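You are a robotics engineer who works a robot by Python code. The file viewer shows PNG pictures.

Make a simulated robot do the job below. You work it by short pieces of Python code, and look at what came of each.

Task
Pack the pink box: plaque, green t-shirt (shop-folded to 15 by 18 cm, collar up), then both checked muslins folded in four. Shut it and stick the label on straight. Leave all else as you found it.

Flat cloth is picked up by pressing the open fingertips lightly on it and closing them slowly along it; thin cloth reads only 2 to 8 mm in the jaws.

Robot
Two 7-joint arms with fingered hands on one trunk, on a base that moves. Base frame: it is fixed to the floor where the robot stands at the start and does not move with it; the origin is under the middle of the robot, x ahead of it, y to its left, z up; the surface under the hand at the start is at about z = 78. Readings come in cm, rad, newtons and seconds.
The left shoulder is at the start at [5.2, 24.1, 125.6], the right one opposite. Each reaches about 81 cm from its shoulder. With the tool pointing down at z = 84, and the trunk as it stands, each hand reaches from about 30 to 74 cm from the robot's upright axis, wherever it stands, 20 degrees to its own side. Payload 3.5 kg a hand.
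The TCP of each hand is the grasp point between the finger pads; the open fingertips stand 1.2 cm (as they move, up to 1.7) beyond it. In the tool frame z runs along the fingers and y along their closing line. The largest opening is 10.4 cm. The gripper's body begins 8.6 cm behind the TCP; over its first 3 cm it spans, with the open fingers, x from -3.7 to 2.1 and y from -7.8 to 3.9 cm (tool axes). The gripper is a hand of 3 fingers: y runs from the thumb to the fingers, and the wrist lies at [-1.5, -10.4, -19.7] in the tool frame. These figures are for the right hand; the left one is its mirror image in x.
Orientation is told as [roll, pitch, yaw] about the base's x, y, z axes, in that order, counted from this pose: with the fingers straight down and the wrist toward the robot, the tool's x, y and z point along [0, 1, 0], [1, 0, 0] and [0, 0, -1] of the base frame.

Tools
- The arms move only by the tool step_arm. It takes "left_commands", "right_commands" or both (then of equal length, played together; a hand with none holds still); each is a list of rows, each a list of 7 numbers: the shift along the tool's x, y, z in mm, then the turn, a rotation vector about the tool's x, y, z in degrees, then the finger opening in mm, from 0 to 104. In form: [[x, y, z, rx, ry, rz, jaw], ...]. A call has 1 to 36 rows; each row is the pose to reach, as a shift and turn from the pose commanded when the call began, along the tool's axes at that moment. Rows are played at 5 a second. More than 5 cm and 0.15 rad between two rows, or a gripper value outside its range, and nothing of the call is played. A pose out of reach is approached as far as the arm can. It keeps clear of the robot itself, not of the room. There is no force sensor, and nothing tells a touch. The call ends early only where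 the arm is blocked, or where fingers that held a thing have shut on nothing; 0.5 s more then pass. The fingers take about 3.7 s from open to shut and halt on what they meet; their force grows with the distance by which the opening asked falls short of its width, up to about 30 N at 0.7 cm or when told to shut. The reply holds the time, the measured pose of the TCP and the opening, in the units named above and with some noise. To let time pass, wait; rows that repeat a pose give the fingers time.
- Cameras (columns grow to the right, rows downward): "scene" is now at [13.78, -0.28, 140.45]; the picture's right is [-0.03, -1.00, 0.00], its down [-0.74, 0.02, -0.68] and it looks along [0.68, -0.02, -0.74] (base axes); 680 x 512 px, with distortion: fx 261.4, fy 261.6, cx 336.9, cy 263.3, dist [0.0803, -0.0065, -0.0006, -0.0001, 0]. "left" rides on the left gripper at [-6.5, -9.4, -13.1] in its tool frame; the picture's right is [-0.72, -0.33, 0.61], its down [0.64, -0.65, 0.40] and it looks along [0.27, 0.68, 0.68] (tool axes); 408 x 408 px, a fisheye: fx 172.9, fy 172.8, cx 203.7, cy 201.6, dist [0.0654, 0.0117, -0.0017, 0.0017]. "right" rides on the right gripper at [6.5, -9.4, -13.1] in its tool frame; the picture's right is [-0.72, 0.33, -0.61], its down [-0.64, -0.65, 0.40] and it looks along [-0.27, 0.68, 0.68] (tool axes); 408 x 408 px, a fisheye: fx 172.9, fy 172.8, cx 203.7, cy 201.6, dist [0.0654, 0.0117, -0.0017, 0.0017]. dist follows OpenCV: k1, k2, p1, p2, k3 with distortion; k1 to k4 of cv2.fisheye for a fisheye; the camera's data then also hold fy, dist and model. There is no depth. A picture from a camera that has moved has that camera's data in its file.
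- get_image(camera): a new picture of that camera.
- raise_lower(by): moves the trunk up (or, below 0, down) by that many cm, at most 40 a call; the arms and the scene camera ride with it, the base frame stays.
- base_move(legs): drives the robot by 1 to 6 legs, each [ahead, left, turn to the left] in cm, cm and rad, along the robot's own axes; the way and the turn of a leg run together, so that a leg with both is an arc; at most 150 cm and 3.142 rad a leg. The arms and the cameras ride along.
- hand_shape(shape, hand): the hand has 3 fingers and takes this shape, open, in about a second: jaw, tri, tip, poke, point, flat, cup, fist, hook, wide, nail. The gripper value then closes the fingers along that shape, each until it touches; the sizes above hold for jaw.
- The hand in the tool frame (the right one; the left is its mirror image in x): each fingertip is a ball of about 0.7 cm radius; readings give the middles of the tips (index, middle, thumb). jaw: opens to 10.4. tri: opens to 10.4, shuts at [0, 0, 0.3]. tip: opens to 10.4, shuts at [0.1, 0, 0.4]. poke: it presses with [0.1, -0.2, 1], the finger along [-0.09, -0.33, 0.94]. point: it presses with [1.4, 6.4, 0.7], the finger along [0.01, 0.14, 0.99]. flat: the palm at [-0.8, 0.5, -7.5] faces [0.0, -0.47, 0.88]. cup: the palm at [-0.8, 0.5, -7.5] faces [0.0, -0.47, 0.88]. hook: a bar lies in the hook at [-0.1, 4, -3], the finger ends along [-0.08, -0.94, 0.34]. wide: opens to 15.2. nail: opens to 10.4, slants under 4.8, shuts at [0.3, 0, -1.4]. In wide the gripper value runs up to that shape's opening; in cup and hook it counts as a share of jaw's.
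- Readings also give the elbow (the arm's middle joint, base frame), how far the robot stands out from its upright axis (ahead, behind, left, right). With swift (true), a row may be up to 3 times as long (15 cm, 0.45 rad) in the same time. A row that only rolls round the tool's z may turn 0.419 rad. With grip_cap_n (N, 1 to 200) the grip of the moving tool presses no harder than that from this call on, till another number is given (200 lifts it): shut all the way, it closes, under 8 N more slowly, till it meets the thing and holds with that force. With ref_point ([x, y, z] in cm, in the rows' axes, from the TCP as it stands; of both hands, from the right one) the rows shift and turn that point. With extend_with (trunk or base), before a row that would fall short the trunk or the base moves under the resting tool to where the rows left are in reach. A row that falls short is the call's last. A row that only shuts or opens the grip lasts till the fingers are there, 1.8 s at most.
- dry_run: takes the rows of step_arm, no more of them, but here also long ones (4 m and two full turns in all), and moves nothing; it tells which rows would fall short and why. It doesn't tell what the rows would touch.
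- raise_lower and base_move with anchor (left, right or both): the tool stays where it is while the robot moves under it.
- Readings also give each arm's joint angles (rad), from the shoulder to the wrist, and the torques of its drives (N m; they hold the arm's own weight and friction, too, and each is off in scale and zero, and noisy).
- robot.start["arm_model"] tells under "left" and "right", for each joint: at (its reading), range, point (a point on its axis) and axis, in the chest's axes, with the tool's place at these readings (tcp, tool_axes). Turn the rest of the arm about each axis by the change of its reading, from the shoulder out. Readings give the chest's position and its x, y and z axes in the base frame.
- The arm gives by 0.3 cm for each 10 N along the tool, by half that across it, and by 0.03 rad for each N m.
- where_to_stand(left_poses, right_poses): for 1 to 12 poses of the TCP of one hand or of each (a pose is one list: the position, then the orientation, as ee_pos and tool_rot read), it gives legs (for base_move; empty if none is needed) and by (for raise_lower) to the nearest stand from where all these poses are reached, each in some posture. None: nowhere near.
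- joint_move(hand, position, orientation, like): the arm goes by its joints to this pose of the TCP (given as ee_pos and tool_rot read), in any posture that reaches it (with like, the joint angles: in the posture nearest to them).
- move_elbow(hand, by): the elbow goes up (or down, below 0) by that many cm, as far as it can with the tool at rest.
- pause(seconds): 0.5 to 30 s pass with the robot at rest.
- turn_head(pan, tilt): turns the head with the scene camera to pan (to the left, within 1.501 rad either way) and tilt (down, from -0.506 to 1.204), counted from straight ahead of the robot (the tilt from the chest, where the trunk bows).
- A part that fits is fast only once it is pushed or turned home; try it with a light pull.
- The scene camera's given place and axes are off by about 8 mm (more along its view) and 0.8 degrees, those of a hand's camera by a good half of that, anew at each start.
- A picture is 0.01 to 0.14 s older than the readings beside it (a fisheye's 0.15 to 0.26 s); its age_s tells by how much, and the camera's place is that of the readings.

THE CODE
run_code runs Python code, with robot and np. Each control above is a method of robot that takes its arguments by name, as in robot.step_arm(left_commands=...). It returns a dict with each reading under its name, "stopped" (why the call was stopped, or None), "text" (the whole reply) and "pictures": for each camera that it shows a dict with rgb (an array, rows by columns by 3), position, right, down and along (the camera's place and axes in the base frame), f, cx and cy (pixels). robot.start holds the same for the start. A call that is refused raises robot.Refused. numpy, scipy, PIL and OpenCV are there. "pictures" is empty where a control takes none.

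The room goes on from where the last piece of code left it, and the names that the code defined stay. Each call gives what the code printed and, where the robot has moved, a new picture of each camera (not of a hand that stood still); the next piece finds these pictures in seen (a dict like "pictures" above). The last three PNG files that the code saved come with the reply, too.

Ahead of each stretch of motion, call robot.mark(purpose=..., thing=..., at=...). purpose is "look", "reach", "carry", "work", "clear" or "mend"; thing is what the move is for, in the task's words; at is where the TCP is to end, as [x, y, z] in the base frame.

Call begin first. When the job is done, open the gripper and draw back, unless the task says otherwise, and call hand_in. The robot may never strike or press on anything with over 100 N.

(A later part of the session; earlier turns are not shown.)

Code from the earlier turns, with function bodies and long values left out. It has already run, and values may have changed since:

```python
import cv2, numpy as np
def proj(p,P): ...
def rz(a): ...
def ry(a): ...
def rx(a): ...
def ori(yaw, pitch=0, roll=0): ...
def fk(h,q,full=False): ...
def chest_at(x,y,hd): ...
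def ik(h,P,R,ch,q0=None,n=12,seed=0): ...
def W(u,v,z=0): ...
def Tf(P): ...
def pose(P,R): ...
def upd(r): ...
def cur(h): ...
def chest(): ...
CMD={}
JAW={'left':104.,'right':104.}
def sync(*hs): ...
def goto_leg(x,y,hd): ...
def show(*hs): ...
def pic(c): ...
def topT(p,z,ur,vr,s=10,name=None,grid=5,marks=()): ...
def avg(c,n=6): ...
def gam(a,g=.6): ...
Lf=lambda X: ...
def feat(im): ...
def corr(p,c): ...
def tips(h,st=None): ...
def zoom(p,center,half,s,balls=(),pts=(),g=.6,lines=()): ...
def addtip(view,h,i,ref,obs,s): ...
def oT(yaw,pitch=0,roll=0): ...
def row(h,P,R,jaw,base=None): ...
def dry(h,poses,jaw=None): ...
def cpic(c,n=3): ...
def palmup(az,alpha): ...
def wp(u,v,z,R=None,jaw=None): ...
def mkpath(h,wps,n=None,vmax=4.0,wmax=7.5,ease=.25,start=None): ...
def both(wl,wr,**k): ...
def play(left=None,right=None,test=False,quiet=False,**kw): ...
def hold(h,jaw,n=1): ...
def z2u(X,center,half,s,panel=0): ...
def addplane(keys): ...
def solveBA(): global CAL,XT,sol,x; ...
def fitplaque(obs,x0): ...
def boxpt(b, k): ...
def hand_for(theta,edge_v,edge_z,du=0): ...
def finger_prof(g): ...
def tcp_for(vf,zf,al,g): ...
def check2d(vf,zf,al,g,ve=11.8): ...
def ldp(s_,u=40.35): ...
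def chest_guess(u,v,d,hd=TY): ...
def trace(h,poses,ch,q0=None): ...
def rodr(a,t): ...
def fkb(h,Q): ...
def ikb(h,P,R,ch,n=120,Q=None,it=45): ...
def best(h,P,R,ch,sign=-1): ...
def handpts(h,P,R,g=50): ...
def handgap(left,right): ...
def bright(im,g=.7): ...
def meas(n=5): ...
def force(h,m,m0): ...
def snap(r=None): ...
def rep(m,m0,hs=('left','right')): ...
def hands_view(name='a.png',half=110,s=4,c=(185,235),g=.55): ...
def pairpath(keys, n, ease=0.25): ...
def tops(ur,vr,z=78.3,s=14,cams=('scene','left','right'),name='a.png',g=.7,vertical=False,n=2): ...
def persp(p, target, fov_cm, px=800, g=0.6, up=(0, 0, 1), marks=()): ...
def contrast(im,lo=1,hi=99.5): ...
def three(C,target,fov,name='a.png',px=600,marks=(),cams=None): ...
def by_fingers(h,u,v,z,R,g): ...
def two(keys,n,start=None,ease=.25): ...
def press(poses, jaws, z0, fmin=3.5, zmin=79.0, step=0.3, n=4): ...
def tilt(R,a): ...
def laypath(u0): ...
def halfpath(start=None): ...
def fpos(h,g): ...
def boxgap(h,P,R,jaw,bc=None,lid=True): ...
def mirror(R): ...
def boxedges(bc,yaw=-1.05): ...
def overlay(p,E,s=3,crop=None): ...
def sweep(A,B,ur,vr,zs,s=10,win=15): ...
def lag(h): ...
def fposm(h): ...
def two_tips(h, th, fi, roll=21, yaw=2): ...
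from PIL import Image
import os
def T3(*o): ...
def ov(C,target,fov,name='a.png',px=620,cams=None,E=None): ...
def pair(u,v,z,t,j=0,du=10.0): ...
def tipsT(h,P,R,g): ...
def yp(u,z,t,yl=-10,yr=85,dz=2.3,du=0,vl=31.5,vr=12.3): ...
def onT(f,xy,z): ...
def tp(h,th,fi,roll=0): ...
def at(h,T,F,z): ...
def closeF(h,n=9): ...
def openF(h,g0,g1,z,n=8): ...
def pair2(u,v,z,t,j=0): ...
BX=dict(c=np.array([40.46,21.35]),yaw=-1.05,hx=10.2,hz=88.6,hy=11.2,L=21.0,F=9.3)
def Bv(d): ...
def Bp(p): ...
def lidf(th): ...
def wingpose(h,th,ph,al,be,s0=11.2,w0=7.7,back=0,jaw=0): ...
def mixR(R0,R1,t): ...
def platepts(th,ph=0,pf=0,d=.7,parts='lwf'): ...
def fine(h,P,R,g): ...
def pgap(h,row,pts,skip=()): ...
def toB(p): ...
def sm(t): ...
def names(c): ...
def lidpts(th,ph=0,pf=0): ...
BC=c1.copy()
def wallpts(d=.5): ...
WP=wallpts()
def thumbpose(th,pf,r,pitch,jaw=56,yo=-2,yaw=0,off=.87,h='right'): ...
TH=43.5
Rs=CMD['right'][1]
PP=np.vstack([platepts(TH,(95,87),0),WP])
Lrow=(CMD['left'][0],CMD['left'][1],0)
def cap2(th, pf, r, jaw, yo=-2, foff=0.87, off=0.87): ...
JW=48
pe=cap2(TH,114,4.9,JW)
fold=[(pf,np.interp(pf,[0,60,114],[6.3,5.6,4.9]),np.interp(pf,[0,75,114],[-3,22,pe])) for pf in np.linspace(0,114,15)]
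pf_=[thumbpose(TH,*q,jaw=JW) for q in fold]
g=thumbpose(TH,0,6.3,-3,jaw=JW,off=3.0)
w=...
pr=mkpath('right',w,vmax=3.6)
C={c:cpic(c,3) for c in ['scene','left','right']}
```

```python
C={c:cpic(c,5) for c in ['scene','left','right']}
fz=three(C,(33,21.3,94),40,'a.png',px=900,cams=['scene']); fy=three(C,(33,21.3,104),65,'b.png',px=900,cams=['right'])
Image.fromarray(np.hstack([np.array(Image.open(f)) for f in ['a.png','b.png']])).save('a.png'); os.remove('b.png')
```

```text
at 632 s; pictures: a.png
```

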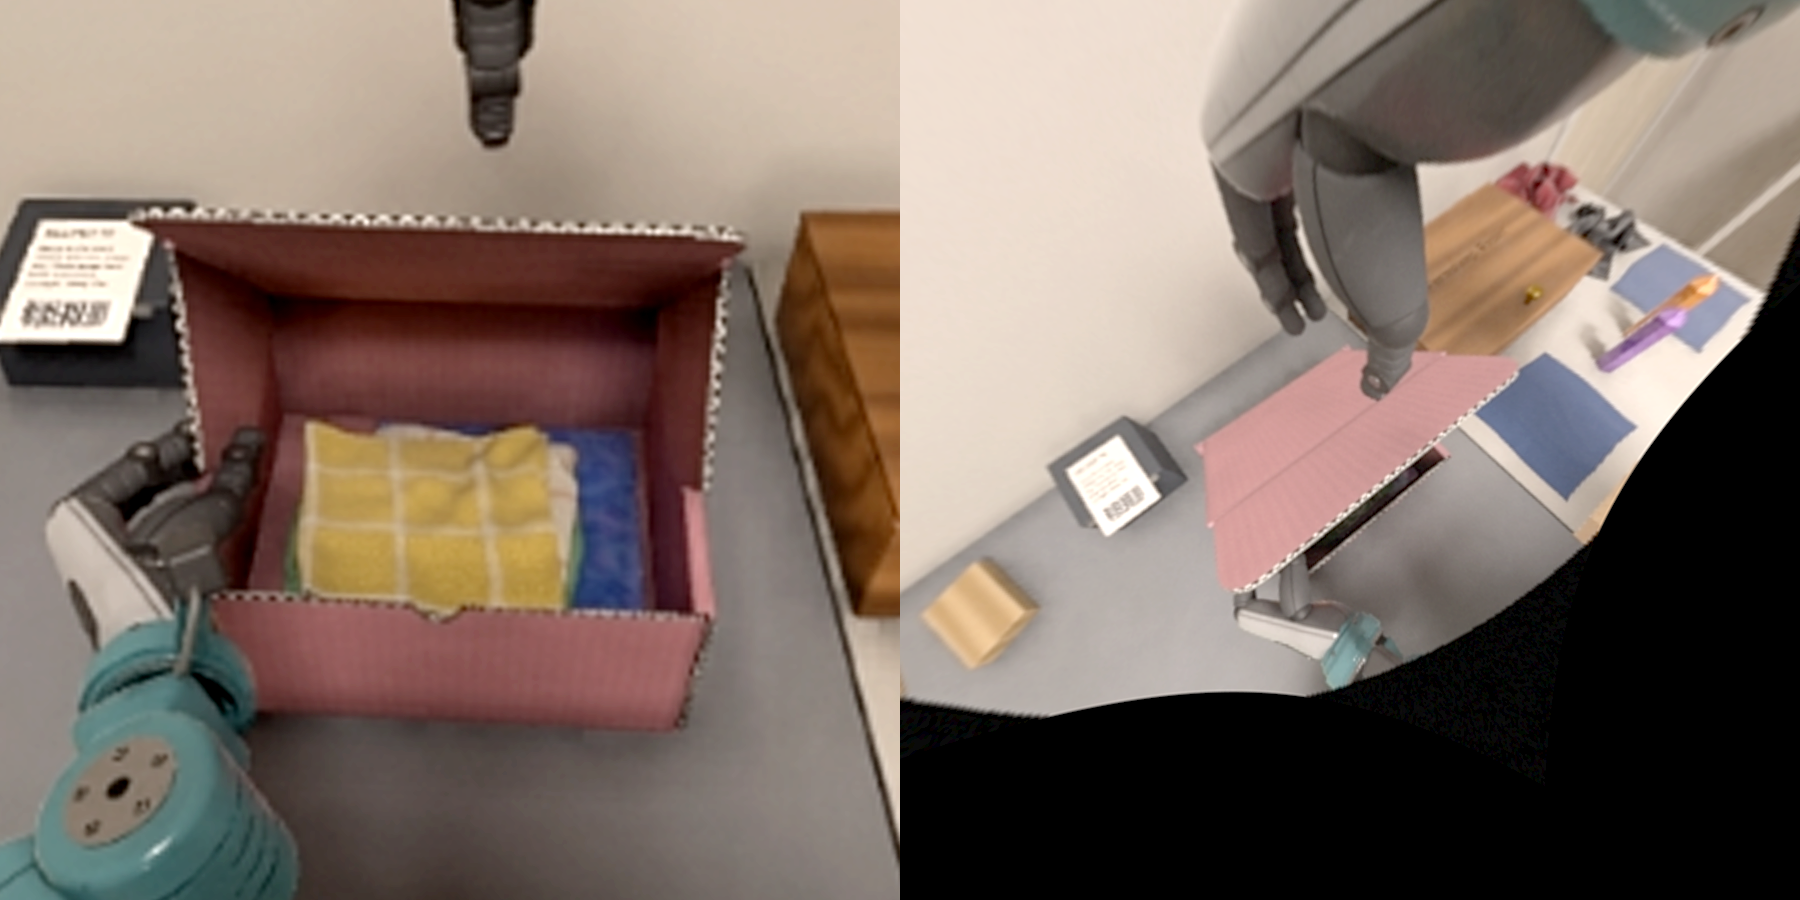

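```python
print(onT(fz[0],(712,617),88.3),onT(fz[0],(681,729),78),onT(fz[0],(215,595),88.3),onT(fz[0],(258,711),78),onT(fz[0],(443,606),88.3))
from scipy.optimize import least_squares
def rayerr(f,xy,P):
    p,uv=f(xy); q=np.array(proj(p,np.array([P]))).reshape(-1)[:2]; return q-np.array(uv)
def model(x):
    BX['c']=np.array(x[:2]); BX['yaw']=x[2]; H,s,n=lidf(x[3]); e=np.array([0,1.,0]); pf=np.radians(x[4]); f=s*np.cos(pf)+n*np.sin(pf)
    pr_=np.radians(x[5]); wr_=-e*np.cos(pr_)+n*np.sin(pr_); pl_=np.radians(x[6]); wl_=e*np.cos(pl_)+n*np.sin(pl_)
    return [(fz[0],(712,617),Bp((-10.6,-12.5,88.3))),(fz[0],(681,729),Bp((-10.6,-12.5,78))),(fz[0],(443,605),Bp((-10.6,0,88.3))),
      (fz[0],(272,296),Bp(H+e*11.25)),(fz[0],(658,310),Bp(H-e*11.25)),(fz[0],(166,243),Bp(H+e*11.25+s*20.75)),(fy[0],(1207-900,527),Bp(H+e*11.25+s*20.75)),(fy[0],(1448-900,353),Bp(H-e*11.25+s*20.75)),
      (fy[0],(1449-900,456),Bp((-10.6,-12.5,88.3))),(fz[0],(708,490),Bp(H-e*11.25+s*16.7+wr_*9.3)),(fz[0],(200,470),Bp(H+e*11.25+s*16.7+wl_*9.3)),(fz[0],(440,221),Bp(H+s*20.75+f*7.9))]
x0=np.array([39.3,21.4,-2,44,0,88,95.])
res=least_squares(lambda x:np.concatenate([rayerr(*m) for m in model(x)]),x0); print(res.x.round(2),res.fun.round(1)); model(res.x); BC=BX['c'].copy()
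```

```text
[27.9  9.5 88.3] [27.9  9.4 78. ] [29.2 32.1 88.3] [29.1 31.3 78. ] [28.6 21.6 88.3]
[39.04 20.87 -3.85 44.74 -1.   90.27 92.53] [ 2.1  0.9  1.4  1.1  0.3  0.6 -0.1 -1.1  1.5 -0.8  1.3  0.2 -1.3 -1.6 -2.1 -2.7 -0.5 -0.2 -0.   0.8  0.   0.1  0.8  0. ]
at 632 s; pictures: none, as the robot has not moved
```

```python
BX['c']=np.array([39.15,21.1]); BX['yaw']=-3.4; BC=BX['c'].copy(); TH=44.7; WP=wallpts()
pe=cap2(TH,114,4.9,JW)
fold=[(pf,np.interp(pf,[0,60,114],[6.3,5.6,4.9]),np.interp(pf,[0,75,114],[-2,24,pe])) for pf in np.linspace(0,114,15)]
pf_=[thumbpose(TH,0,6.3,-2.5,jaw=JW,off=1.8)]+[thumbpose(TH,*q,jaw=JW) for q in fold]
print(handgap([Lrow],pf_).min(),[pgap('left',Lrow,platepts(TH,95,a,parts='f'))[0] for a in (40,60,80,100,114)])
robot.mark(purpose='work',thing='pink box',at=list(pf_[-1][0]))
play(right=pf_[:9]); show()
C={c:cpic(c,3) for c in ['scene','left','right']}
fz=three(C,(33,21.3,100),70,'b.png',px=620,marks=lidpts(TH,(93,90),fold[7][0]))
```

```text
4.3 [3.6, 3.0, 4.4, 3.7, 3.3]
t 633.9 stopped None base [19.9, 5.85, -0.105] chest [24.52, 5.55, 119.2]
right T [ 32.06  19.53 104.66] err [0.   0.01 0.26] rpyT [  0.  -17.7  -3.5] gap 4.8 q [1.695, 0.276, -1.51, 2.004, 0.63, -1.778, 1.646] elb [ 17.  -9. 119.]
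t 633.9 stopped None base [19.9, 5.85, -0.105] chest [24.52, 5.55, 119.2]
left T [36.25 31.87 90.44] err [ 0.05  0.23 -0.04] rpyT [-80.3  12.6  67.3] gap 0.04 q [0.421, 0.344, -0.908, 1.89, -0.78, -1.281, 2.913] elb [-2. 53. 91.]
right T [ 32.06  19.53 104.66] err [0.   0.01 0.26] rpyT [  0.  -17.7  -3.5] gap 4.8 q [1.695, 0.276, -1.51, 2.004, 0.63, -1.778, 1.646] elb [ 17.  -9. 119.]
at 634 s; pictures: scene, right, b.png
```

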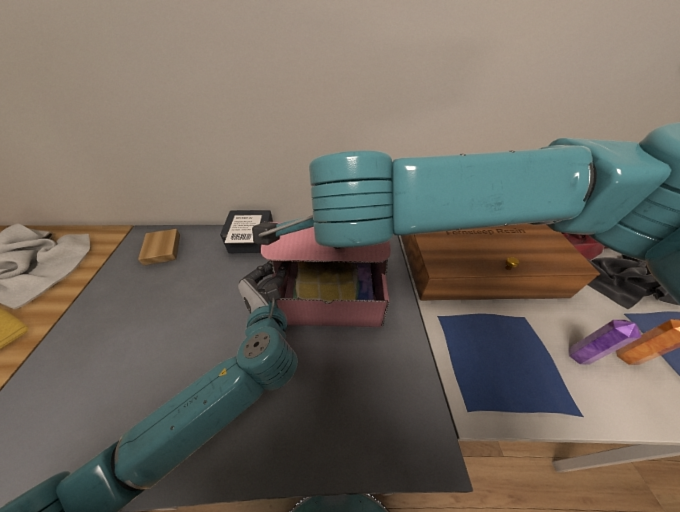

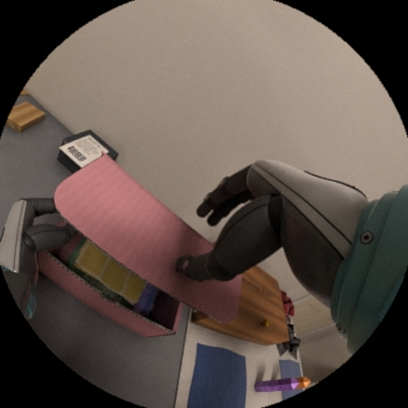

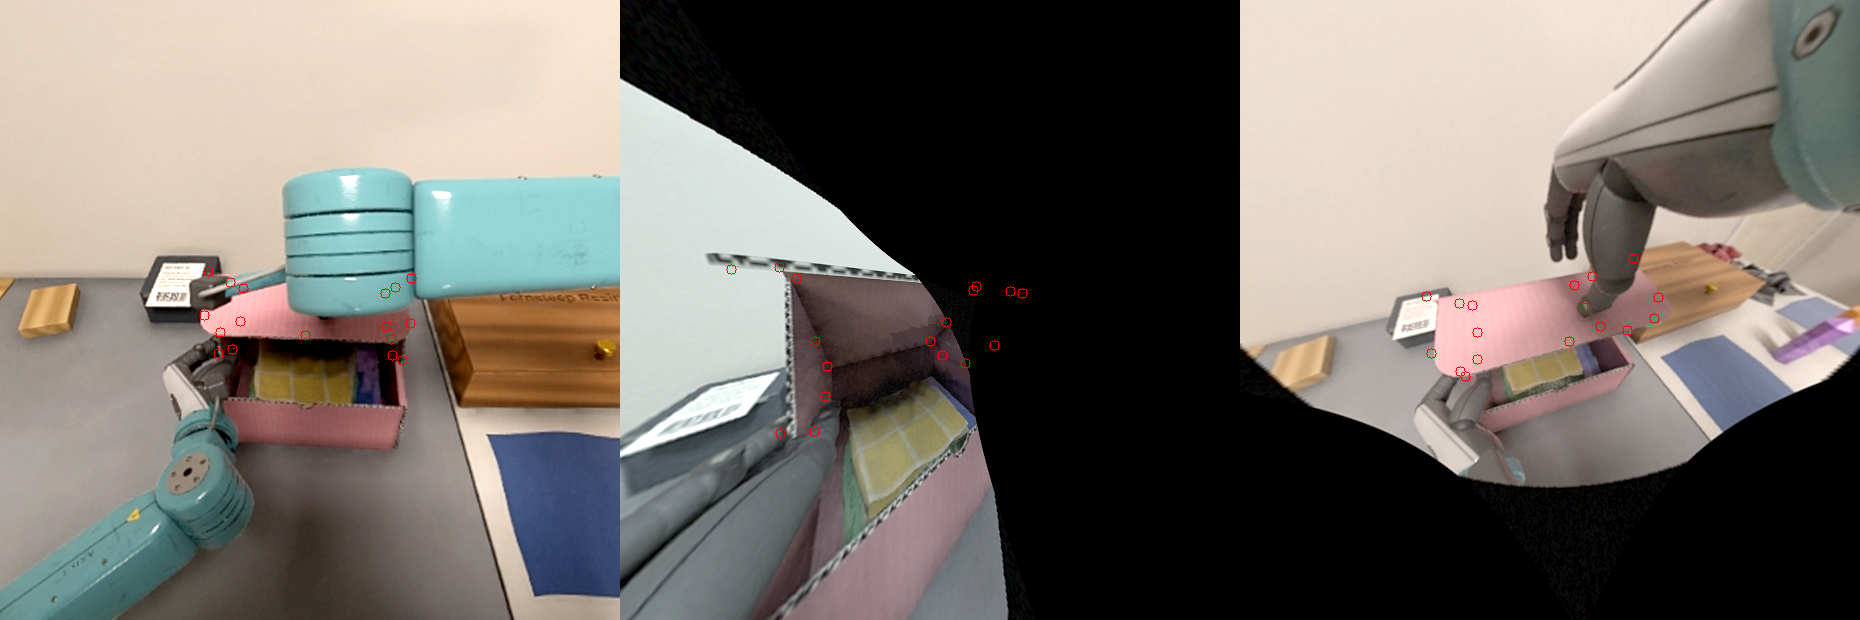

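```python
play(right=pf_[9:],test=True)
play(right=pf_[9:]); show()
C={c:cpic(c,3) for c in ['scene','left','right']}
fz=three(C,(33,21.3,98),70,'b.png',px=620,marks=lidpts(TH,(93,90),110))
```

```text
7 rows: every row is in reach
t 635.7 stopped None base [19.9, 5.85, -0.105] chest [24.48, 5.56, 119.21]
right T [ 34.95  19.37 100.81] err [-0.12  0.03  0.18] rpyT [  0.2 -21.4  -3.3] gap 4.9 q [1.639, 0.286, -1.618, 1.936, 0.471, -1.66, 1.676] elb [ 17.  -9. 117.]
t 635.7 stopped None base [19.9, 5.85, -0.105] chest [24.48, 5.56, 119.21]
left T [36.27 31.88 90.52] err [0.06 0.23 0.04] rpyT [-80.4  12.7  67.3] gap 0.04 q [0.422, 0.344, -0.906, 1.89, -0.778, -1.279, 2.913] elb [-2. 53. 91.]
right T [ 34.95  19.37 100.81] err [-0.12  0.03  0.18] rpyT [  0.2 -21.4  -3.3] gap 4.9 q [1.639, 0.286, -1.618, 1.936, 0.471, -1.66, 1.676] elb [ 17.  -9. 117.]
at 636 s; pictures: scene, right, b.png
```

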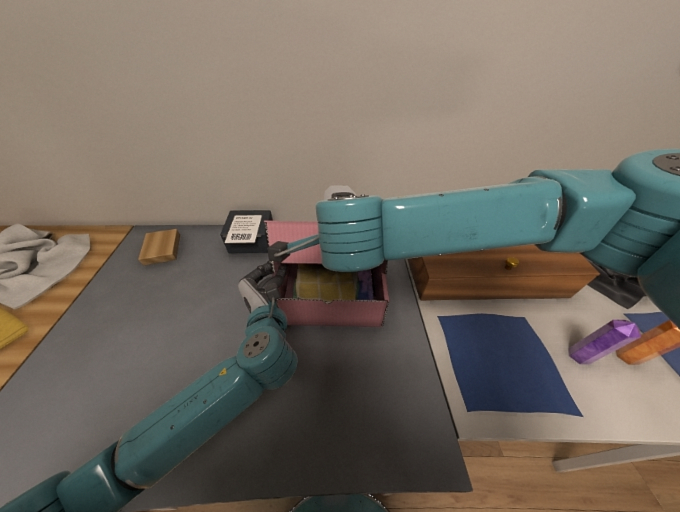

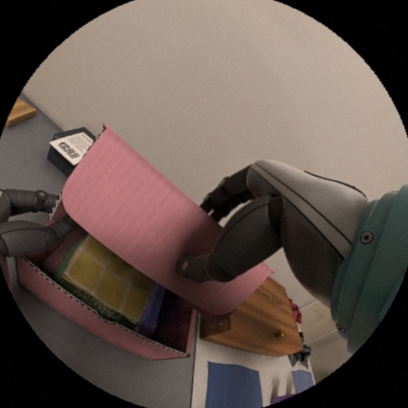

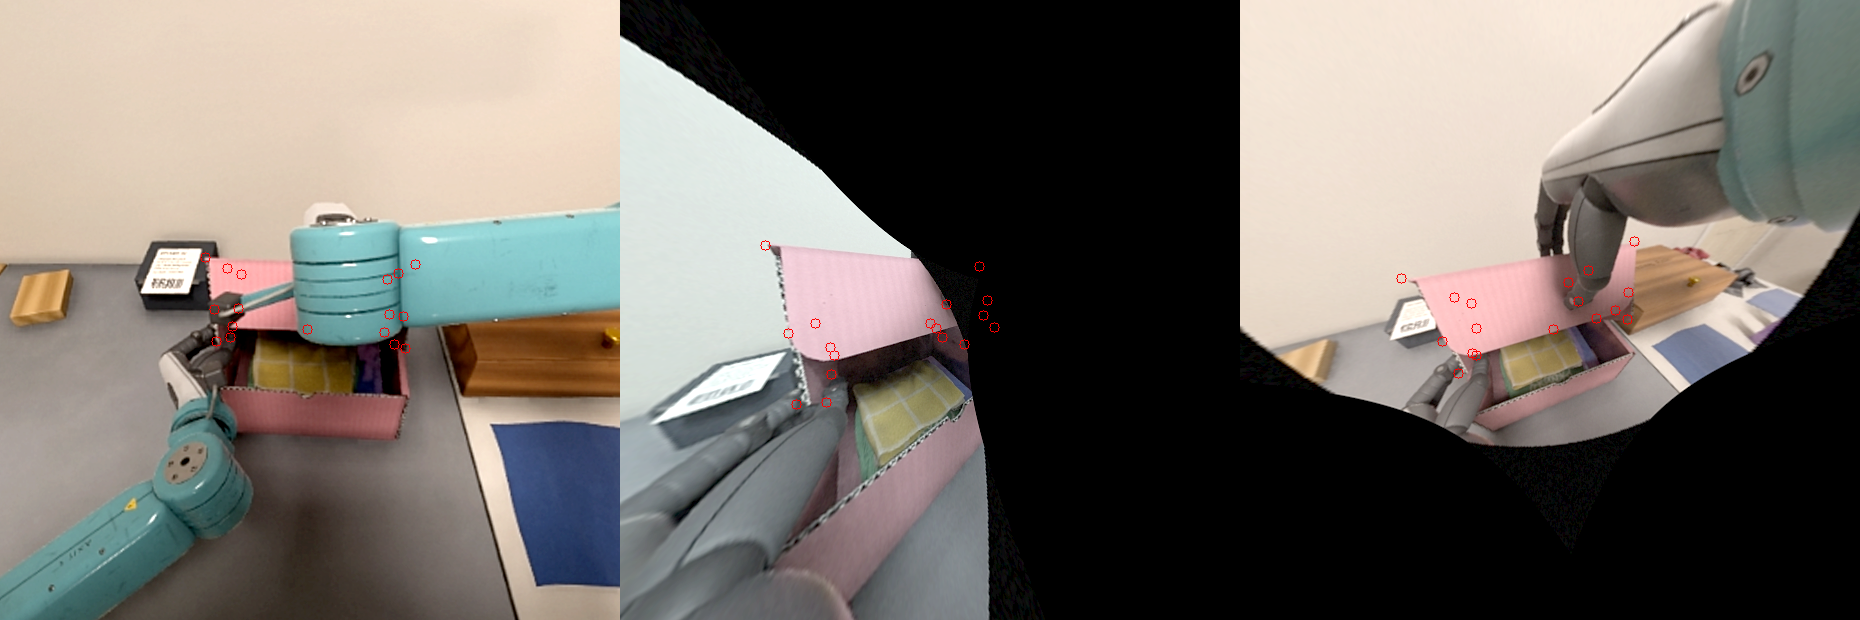

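```python
import inspect
show()
print(BX, TH, JW)
print(CMD, JAW)
```

```text
t 635.7 stopped None base [19.9, 5.85, -0.105] chest [24.48, 5.56, 119.21]
left T [36.27 31.88 90.52] err [0.06 0.23 0.04] rpyT [-80.4  12.7  67.3] gap 0.04 q [0.422, 0.344, -0.906, 1.89, -0.778, -1.279, 2.913] elb [-2. 53. 91.]
right T [ 34.95  19.37 100.81] err [-0.12  0.03  0.18] rpyT [  0.2 -21.4  -3.3] gap 4.9 q [1.639, 0.286, -1.618, 1.936, 0.471, -1.66, 1.676] elb [ 17.  -9. 117.]
{'c': array([39.15, 21.1 ]), 'yaw': -3.4, 'hx': 10.4, 'hz': 88.7, 'hy': 11.25, 'L': 20.75, 'F': 7.9} 44.7 48
{'left': (array([75.67, 11.67, 90.48]), array([[-0.26,  0.47,  0.85],
       [-0.11,  0.86, -0.51],
       [-0.96, -0.22, -0.17]])), 'right': (array([ 73.41,  -0.48, 100.63]), array([[ 0.15,  0.92,  0.36],
       [ 0.99, -0.14, -0.06],
       [ 0.  ,  0.37, -0.93]]))} {'left': 0, 'right': 48}
at 636 s; pictures: none, as the robot has not moved
```

```python
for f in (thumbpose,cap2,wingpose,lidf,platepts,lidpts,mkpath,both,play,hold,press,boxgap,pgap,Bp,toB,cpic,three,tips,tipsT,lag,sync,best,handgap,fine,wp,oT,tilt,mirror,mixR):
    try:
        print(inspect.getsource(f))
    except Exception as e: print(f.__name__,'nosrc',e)
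C={c:cpic(c) for c in ('scene','left','right')}
from PIL import Image
Image.fromarray(C['scene']['rgb']).resize((1360,1024),Image.LANCZOS).save('s.png')
Image.fromarray(np.hstack([C['left']['rgb'],C['right']['rgb']])).resize((1632,816),Image.LANCZOS).save('h.png')
```

```text
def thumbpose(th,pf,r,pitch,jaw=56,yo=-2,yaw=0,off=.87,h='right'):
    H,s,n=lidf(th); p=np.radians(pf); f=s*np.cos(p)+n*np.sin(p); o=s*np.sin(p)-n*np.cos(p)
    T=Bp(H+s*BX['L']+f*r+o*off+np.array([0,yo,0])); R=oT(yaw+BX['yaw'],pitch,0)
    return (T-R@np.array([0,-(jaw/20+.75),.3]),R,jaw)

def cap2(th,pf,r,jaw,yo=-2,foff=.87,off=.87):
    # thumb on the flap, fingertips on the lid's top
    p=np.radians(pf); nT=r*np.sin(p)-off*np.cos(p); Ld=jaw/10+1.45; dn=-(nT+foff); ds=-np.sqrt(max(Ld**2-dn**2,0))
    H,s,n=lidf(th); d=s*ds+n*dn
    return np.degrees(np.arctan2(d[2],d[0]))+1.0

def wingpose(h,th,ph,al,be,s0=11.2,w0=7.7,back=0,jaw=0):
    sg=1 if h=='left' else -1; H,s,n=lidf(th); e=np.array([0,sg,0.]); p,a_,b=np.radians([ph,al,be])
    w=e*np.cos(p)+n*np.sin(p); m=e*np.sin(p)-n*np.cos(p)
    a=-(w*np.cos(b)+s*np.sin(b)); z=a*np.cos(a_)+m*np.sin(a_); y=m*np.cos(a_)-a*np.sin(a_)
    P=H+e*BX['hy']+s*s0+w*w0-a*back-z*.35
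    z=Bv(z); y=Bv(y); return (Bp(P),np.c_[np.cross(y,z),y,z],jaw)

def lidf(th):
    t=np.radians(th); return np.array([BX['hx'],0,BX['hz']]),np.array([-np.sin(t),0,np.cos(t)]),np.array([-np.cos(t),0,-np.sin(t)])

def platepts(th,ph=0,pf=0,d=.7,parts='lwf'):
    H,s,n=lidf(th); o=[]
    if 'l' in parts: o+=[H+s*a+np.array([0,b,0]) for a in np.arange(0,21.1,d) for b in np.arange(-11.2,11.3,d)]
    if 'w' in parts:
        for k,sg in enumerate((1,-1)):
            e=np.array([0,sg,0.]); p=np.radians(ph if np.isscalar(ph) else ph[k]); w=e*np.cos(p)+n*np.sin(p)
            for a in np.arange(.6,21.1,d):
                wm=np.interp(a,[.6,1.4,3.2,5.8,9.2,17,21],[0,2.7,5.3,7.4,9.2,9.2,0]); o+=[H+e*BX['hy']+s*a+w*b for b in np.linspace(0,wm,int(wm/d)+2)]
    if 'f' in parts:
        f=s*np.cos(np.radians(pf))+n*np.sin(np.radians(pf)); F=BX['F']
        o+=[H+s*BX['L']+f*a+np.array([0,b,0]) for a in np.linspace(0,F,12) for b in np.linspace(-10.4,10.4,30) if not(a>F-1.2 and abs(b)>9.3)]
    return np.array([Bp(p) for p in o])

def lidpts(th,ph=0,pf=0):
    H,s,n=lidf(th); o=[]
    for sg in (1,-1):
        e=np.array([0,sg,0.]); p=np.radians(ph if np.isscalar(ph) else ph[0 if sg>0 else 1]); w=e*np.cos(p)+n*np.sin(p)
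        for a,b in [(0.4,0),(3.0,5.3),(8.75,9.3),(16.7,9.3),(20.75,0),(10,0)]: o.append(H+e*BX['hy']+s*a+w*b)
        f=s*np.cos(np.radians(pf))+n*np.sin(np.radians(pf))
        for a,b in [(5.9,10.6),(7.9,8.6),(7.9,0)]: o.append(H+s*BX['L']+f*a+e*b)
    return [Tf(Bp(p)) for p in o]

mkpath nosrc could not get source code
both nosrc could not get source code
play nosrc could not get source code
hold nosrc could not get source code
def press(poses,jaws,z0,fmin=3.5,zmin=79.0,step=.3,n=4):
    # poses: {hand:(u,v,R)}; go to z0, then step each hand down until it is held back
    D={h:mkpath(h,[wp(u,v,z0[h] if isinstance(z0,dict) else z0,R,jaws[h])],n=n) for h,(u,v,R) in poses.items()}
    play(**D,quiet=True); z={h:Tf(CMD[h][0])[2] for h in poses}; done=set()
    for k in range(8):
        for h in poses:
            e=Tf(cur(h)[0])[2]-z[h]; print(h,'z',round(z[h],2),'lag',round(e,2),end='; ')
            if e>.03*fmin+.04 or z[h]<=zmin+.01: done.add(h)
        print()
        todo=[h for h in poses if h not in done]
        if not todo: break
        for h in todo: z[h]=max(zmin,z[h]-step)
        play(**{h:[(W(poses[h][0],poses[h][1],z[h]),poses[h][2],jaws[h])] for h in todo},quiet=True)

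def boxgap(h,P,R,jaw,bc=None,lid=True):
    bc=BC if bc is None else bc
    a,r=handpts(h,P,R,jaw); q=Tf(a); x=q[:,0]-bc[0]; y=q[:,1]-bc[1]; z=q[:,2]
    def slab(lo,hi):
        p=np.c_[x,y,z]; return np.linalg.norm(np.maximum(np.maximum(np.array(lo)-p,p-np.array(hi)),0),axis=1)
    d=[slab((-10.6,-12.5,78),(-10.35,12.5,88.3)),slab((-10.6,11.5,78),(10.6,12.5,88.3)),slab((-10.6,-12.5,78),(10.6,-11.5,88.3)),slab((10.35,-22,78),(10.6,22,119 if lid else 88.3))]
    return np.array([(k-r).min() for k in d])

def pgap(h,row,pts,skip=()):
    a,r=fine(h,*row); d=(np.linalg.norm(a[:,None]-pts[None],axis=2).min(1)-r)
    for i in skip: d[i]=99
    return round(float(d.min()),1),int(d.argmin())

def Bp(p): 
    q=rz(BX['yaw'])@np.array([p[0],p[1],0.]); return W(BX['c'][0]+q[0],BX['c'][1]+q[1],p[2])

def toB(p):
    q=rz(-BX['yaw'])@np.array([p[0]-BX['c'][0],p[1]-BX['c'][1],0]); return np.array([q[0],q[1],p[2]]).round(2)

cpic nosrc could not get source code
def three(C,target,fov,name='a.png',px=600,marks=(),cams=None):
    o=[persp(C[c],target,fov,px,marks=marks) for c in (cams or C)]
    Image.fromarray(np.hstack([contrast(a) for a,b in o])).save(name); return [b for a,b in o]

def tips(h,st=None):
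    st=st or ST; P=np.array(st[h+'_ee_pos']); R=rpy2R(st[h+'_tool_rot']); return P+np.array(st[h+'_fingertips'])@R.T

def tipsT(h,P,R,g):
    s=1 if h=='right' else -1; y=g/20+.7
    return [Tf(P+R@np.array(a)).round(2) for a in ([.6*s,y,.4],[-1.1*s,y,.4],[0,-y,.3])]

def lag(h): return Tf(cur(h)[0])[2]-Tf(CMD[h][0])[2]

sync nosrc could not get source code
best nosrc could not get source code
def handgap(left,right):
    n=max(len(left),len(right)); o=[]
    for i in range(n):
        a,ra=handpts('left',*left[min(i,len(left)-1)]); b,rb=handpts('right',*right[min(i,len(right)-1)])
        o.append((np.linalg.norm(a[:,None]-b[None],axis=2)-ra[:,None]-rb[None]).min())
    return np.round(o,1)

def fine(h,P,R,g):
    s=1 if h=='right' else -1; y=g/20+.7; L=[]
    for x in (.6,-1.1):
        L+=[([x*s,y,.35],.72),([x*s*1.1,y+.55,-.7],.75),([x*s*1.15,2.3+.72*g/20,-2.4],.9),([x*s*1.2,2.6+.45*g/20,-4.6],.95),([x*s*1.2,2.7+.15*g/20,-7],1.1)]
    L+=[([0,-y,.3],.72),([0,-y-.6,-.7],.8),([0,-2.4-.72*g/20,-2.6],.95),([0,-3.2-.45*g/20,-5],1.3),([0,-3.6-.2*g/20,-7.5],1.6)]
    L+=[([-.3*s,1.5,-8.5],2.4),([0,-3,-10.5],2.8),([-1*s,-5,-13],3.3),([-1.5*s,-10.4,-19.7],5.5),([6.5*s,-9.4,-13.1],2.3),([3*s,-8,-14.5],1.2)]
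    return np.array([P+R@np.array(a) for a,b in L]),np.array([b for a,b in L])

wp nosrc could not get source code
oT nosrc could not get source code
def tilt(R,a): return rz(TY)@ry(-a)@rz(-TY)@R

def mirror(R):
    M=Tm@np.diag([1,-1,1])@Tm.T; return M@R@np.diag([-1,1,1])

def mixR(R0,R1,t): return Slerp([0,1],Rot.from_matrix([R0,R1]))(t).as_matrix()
at 636 s; pictures: s.png, h.png
```

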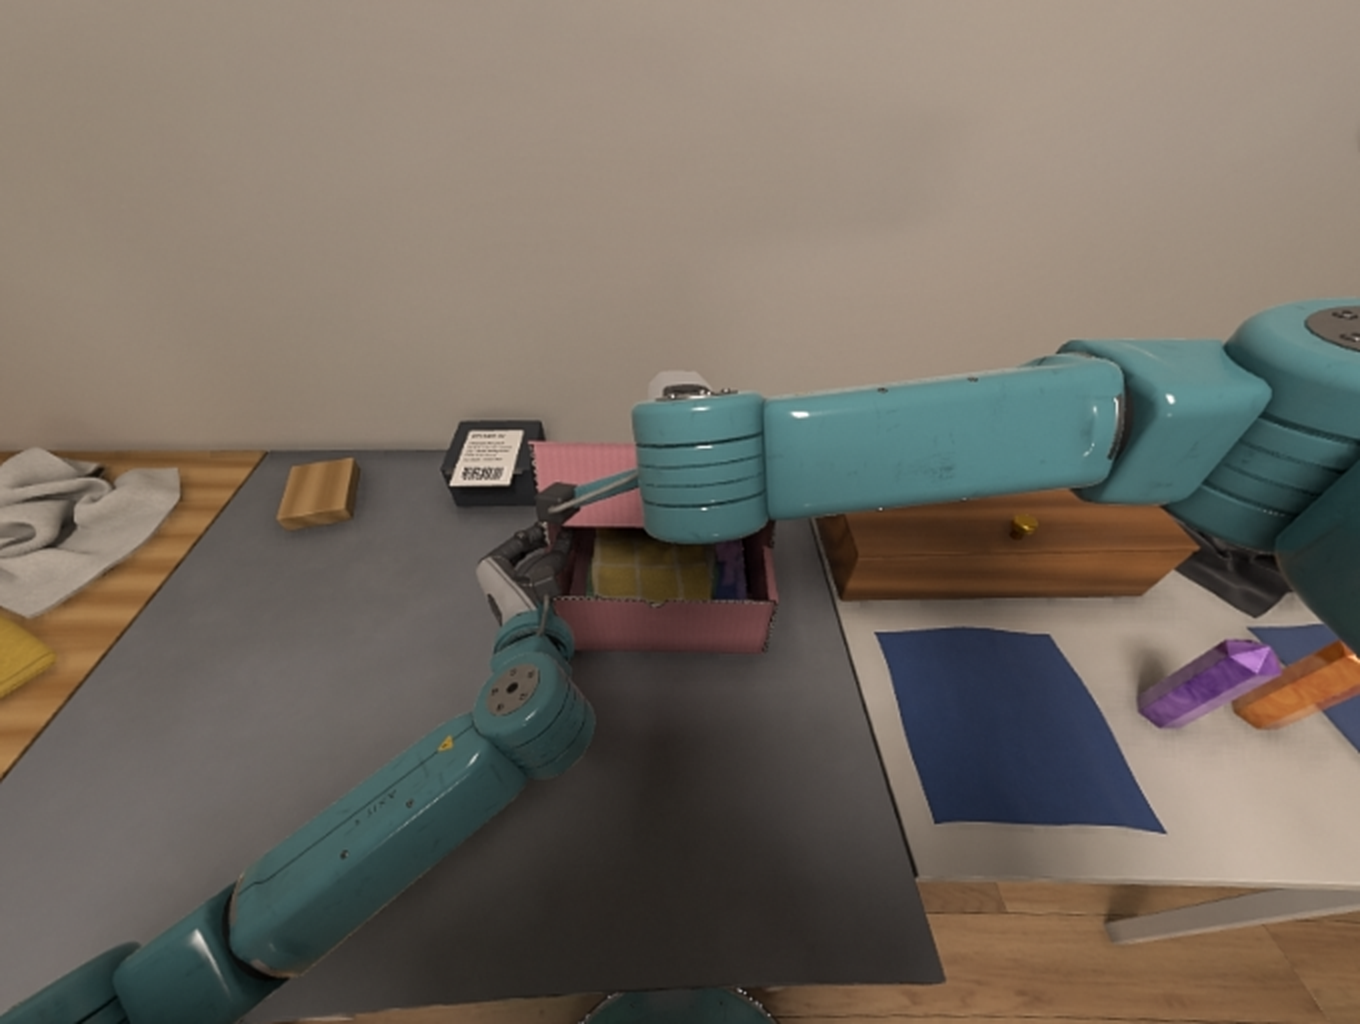

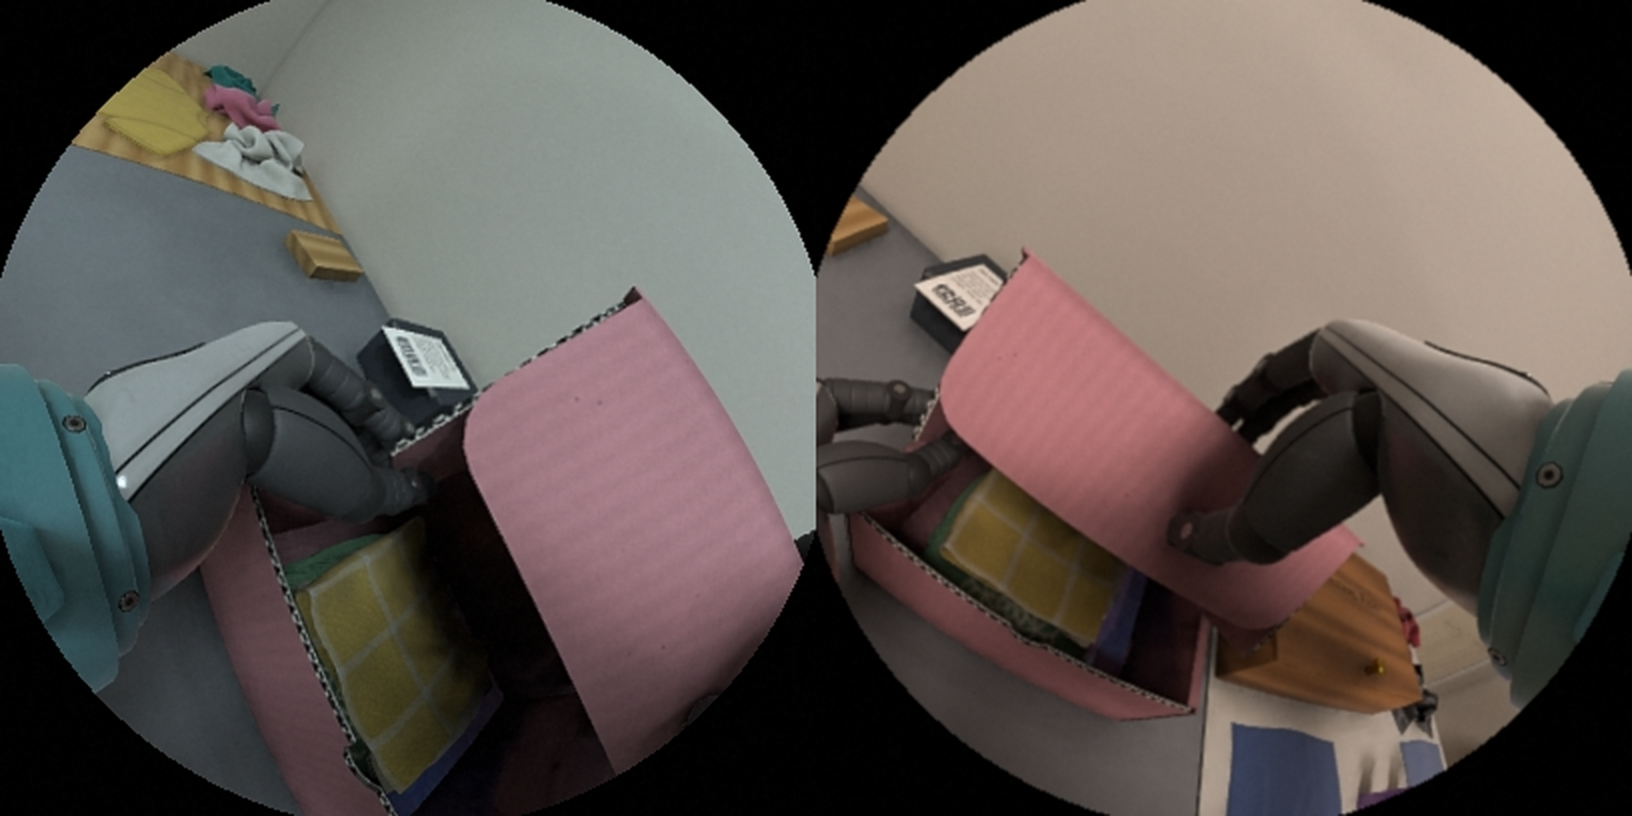

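```python
PL,RL=CMD['left']; TL=Tf(PL); print(TL, toB(TL), tipsT('left',PL,RL,14))
pp=platepts(TH,(95,92),110,parts='lf'); pw=platepts(TH,(95,92),110,parts='w'); WP=wallpts()
Rg=oT(-5,55,0)
rows=[(PL,RL,14)]
wps=[wp(33,31.95,91.0,RL,14),wp(29.8,32.4,91.7,RL,14),wp(29.0,37.5,93.8,mixR(RL,Rg,.12),16),wp(31.5,43,96.5,mixR(RL,Rg,.5),24),wp(36.5,45,96,mixR(RL,Rg,.9),30),wp(39,45,94,Rg,32)]
pl=rows+mkpath('left',wps,vmax=2.2,wmax=7)
print(len(pl))
for r in pl:
    a,rr=fine('left',*r)
    print(Tf(r[0]).round(1),round(r[2]),'lidflap',pgap('left',r,pp),'wing',pgap('left',r,pw),'wall',pgap('left',r,WP),'tab',round((a[:,2]-rr).min()-78,1),'m',np.round(best('left',r[0],r[1],chest())[0],2))
print(handgap(pl,[(CMD['right'][0],CMD['right'][1],48)]))
play(left=pl,test=True)
```

```text
[36.21 31.65 90.48] [-3.56 10.35 90.48] [array([37.25, 32.81, 90.68]), array([36.83, 32.58, 89.05]), array([35.93, 30.27, 90.75])]
26
[36.2 31.6 90.5] 14 lidflap (3.2, 13) wing (0.2, 5) wall (0.0, 6) tab 10.1 m 0.29
[36.  31.7 90.5] 1 lidflap (3.3, 13) wing (-0.2, 0) wall (0.1, 6) tab 10.3 m 0.28
[35.5 31.7 90.6] 3 lidflap (3.5, 13) wing (-0.1, 0) wall (0.2, 6) tab 10.3 m 0.28
[34.7 31.8 90.7] 7 lidflap (3.7, 12) wing (0.1, 0) wall (0.3, 6) tab 10.4 m 0.28
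[33.5 31.9 90.9] 12 lidflap (3.8, 12) wing (0.5, 0) wall (0.4, 6) tab 10.6 m 0.25
[32.  32.  91.2] 14 lidflap (4.0, 11) wing (1.1, 0) wall (0.6, 6) tab 10.8 m 0.2
[30.2 32.3 91.5] 14 lidflap (4.3, 10) wing (2.0, 0) wall (1.0, 6) tab 11.2 m 0.17
[29.4 33.8 92.4] 15 lidflap (4.5, 10) wing (2.6, 10) wall (2.1, 5) tab 12.3 m 0.15
[29.1 35.7 93.1] 15 lidflap (5.2, 10) wing (3.3, 10) wall (3.8, 5) tab 13.1 m 0.2
[29.  37.7 93.9] 16 lidflap (6.4, 10) wing (4.6, 10) wall (5.2, 10) tab 14.0 m 0.24
[29.2 39.  94.5] 18 lidflap (6.9, 10) wing (5.6, 10) wall (6.1, 10) tab 14.4 m 0.22
[29.5 40.1 95.2] 19 lidflap (7.5, 10) wing (6.5, 10) wall (7.1, 10) tab 14.8 m 0.2
[30.  41.2 95.8] 20 lidflap (8.1, 10) wing (7.3, 10) wall (8.1, 10) tab 15.1 m 0.2
[30.6 42.1 96.2] 22 lidflap (8.7, 10) wing (8.1, 10) wall (8.9, 11) tab 15.4 m 0.2
[31.2 42.8 96.5] 23 lidflap (9.3, 10) wing (8.7, 10) wall (9.4, 11) tab 15.5 m 0.21
[31.8 43.3 96.5] 25 lidflap (9.8, 10) wing (9.3, 10) wall (9.7, 11) tab 15.4 m 0.23
[32.5 43.8 96.5] 26 lidflap (10.4, 10) wing (9.9, 10) wall (10.1, 11) tab 15.3 m 0.26
[33.3 44.2 96.4] 27 lidflap (11.0, 11) wing (10.4, 11) wall (10.5, 11) tab 15.2 m 0.28
[34.1 44.6 96.3] 28 lidflap (11.5, 11) wing (11.0, 11) wall (10.9, 11) tab 15.2 m 0.31
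[35.1 44.9 96.2] 29 lidflap (12.0, 11) wing (11.5, 11) wall (11.2, 11) tab 15.1 m 0.35
[36.  45.  96.1] 30 lidflap (11.9, 0) wing (11.7, 0) wall (11.5, 11) tab 15.1 m 0.38
[37.  45.  95.8] 30 lidflap (11.6, 2) wing (11.5, 19) wall (10.8, 19) tab 14.9 m 0.42
[37.9 45.  95. ] 31 lidflap (11.4, 2) wing (10.8, 19) wall (9.6, 19) tab 14.2 m 0.47
[38.5 45.  94.5] 32 lidflap (11.3, 2) wing (10.4, 19) wall (8.8, 19) tab 13.7 m 0.51
[38.9 45.  94.1] 32 lidflap (11.2, 2) wing (10.2, 19) wall (8.4, 19) tab 13.3 m 0.53
[39. 45. 94.] 32 lidflap (11.2, 2) wing (10.1, 19) wall (8.2, 19) tab 13.2 m 0.54
[ 4.3  4.3  4.2  4.2  4.2  4.5  5.2  5.7  6.4  7.2  7.6  7.9  8.2  8.5  8.8  9.3  9.9 10.6 11.4 12.2 12.9 13.6 14.6 15.3 15.7 15.9]
26 rows: every row is in reach
at 636 s; pictures: scene
```

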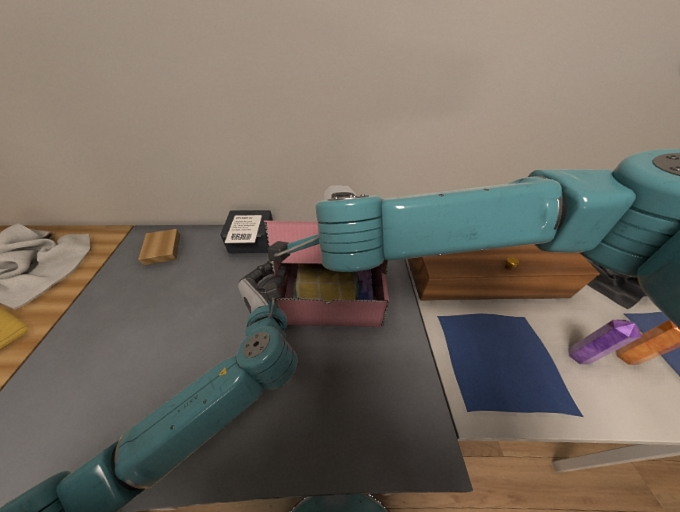

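```python
wps=[wp(33,31.95,91.3,RL,14),wp(29.9,32.4,91.9,RL,14),wp(29.2,37.5,93.9,mixR(RL,Rg,.12),16),wp(31.5,43,96,mixR(RL,Rg,.5),24),wp(35.5,45,95.5,mixR(RL,Rg,.8),30)]
pl=[(PL+np.array([0,0,.1]),RL,14)]+[(p,r,max(j,14)) for p,r,j in mkpath('left',wps,vmax=2.2,wmax=7)]
robot.mark(purpose='clear',thing='pink box',at=list(map(float,pl[-1][0])))
play(left=[(PL,RL,14)]+pl)
C={c:cpic(c) for c in ('scene','left','right')}
Image.fromarray(np.hstack([C['left']['rgb'],C['right']['rgb']])).resize((1632,816),Image.LANCZOS).save('h.png')
fs=three(C,(35,21,92),40,'a.png',620,marks=lidpts(TH,(92,92),110))
```

```text
t 641.8 stopped None base [19.9, 5.85, -0.105] chest [24.51, 5.54, 119.15]
left T [35.5  45.15 95.48] err [ 0.    0.15 -0.02] rpyT [-30.6 -49.9  24.5] gap 2.88 q [0.396, 0.96, -0.81, 2.136, -0.803, -0.929, 1.967] elb [ -5.  68. 101.]
at 642 s; pictures: scene, left, h.png, a.png
```

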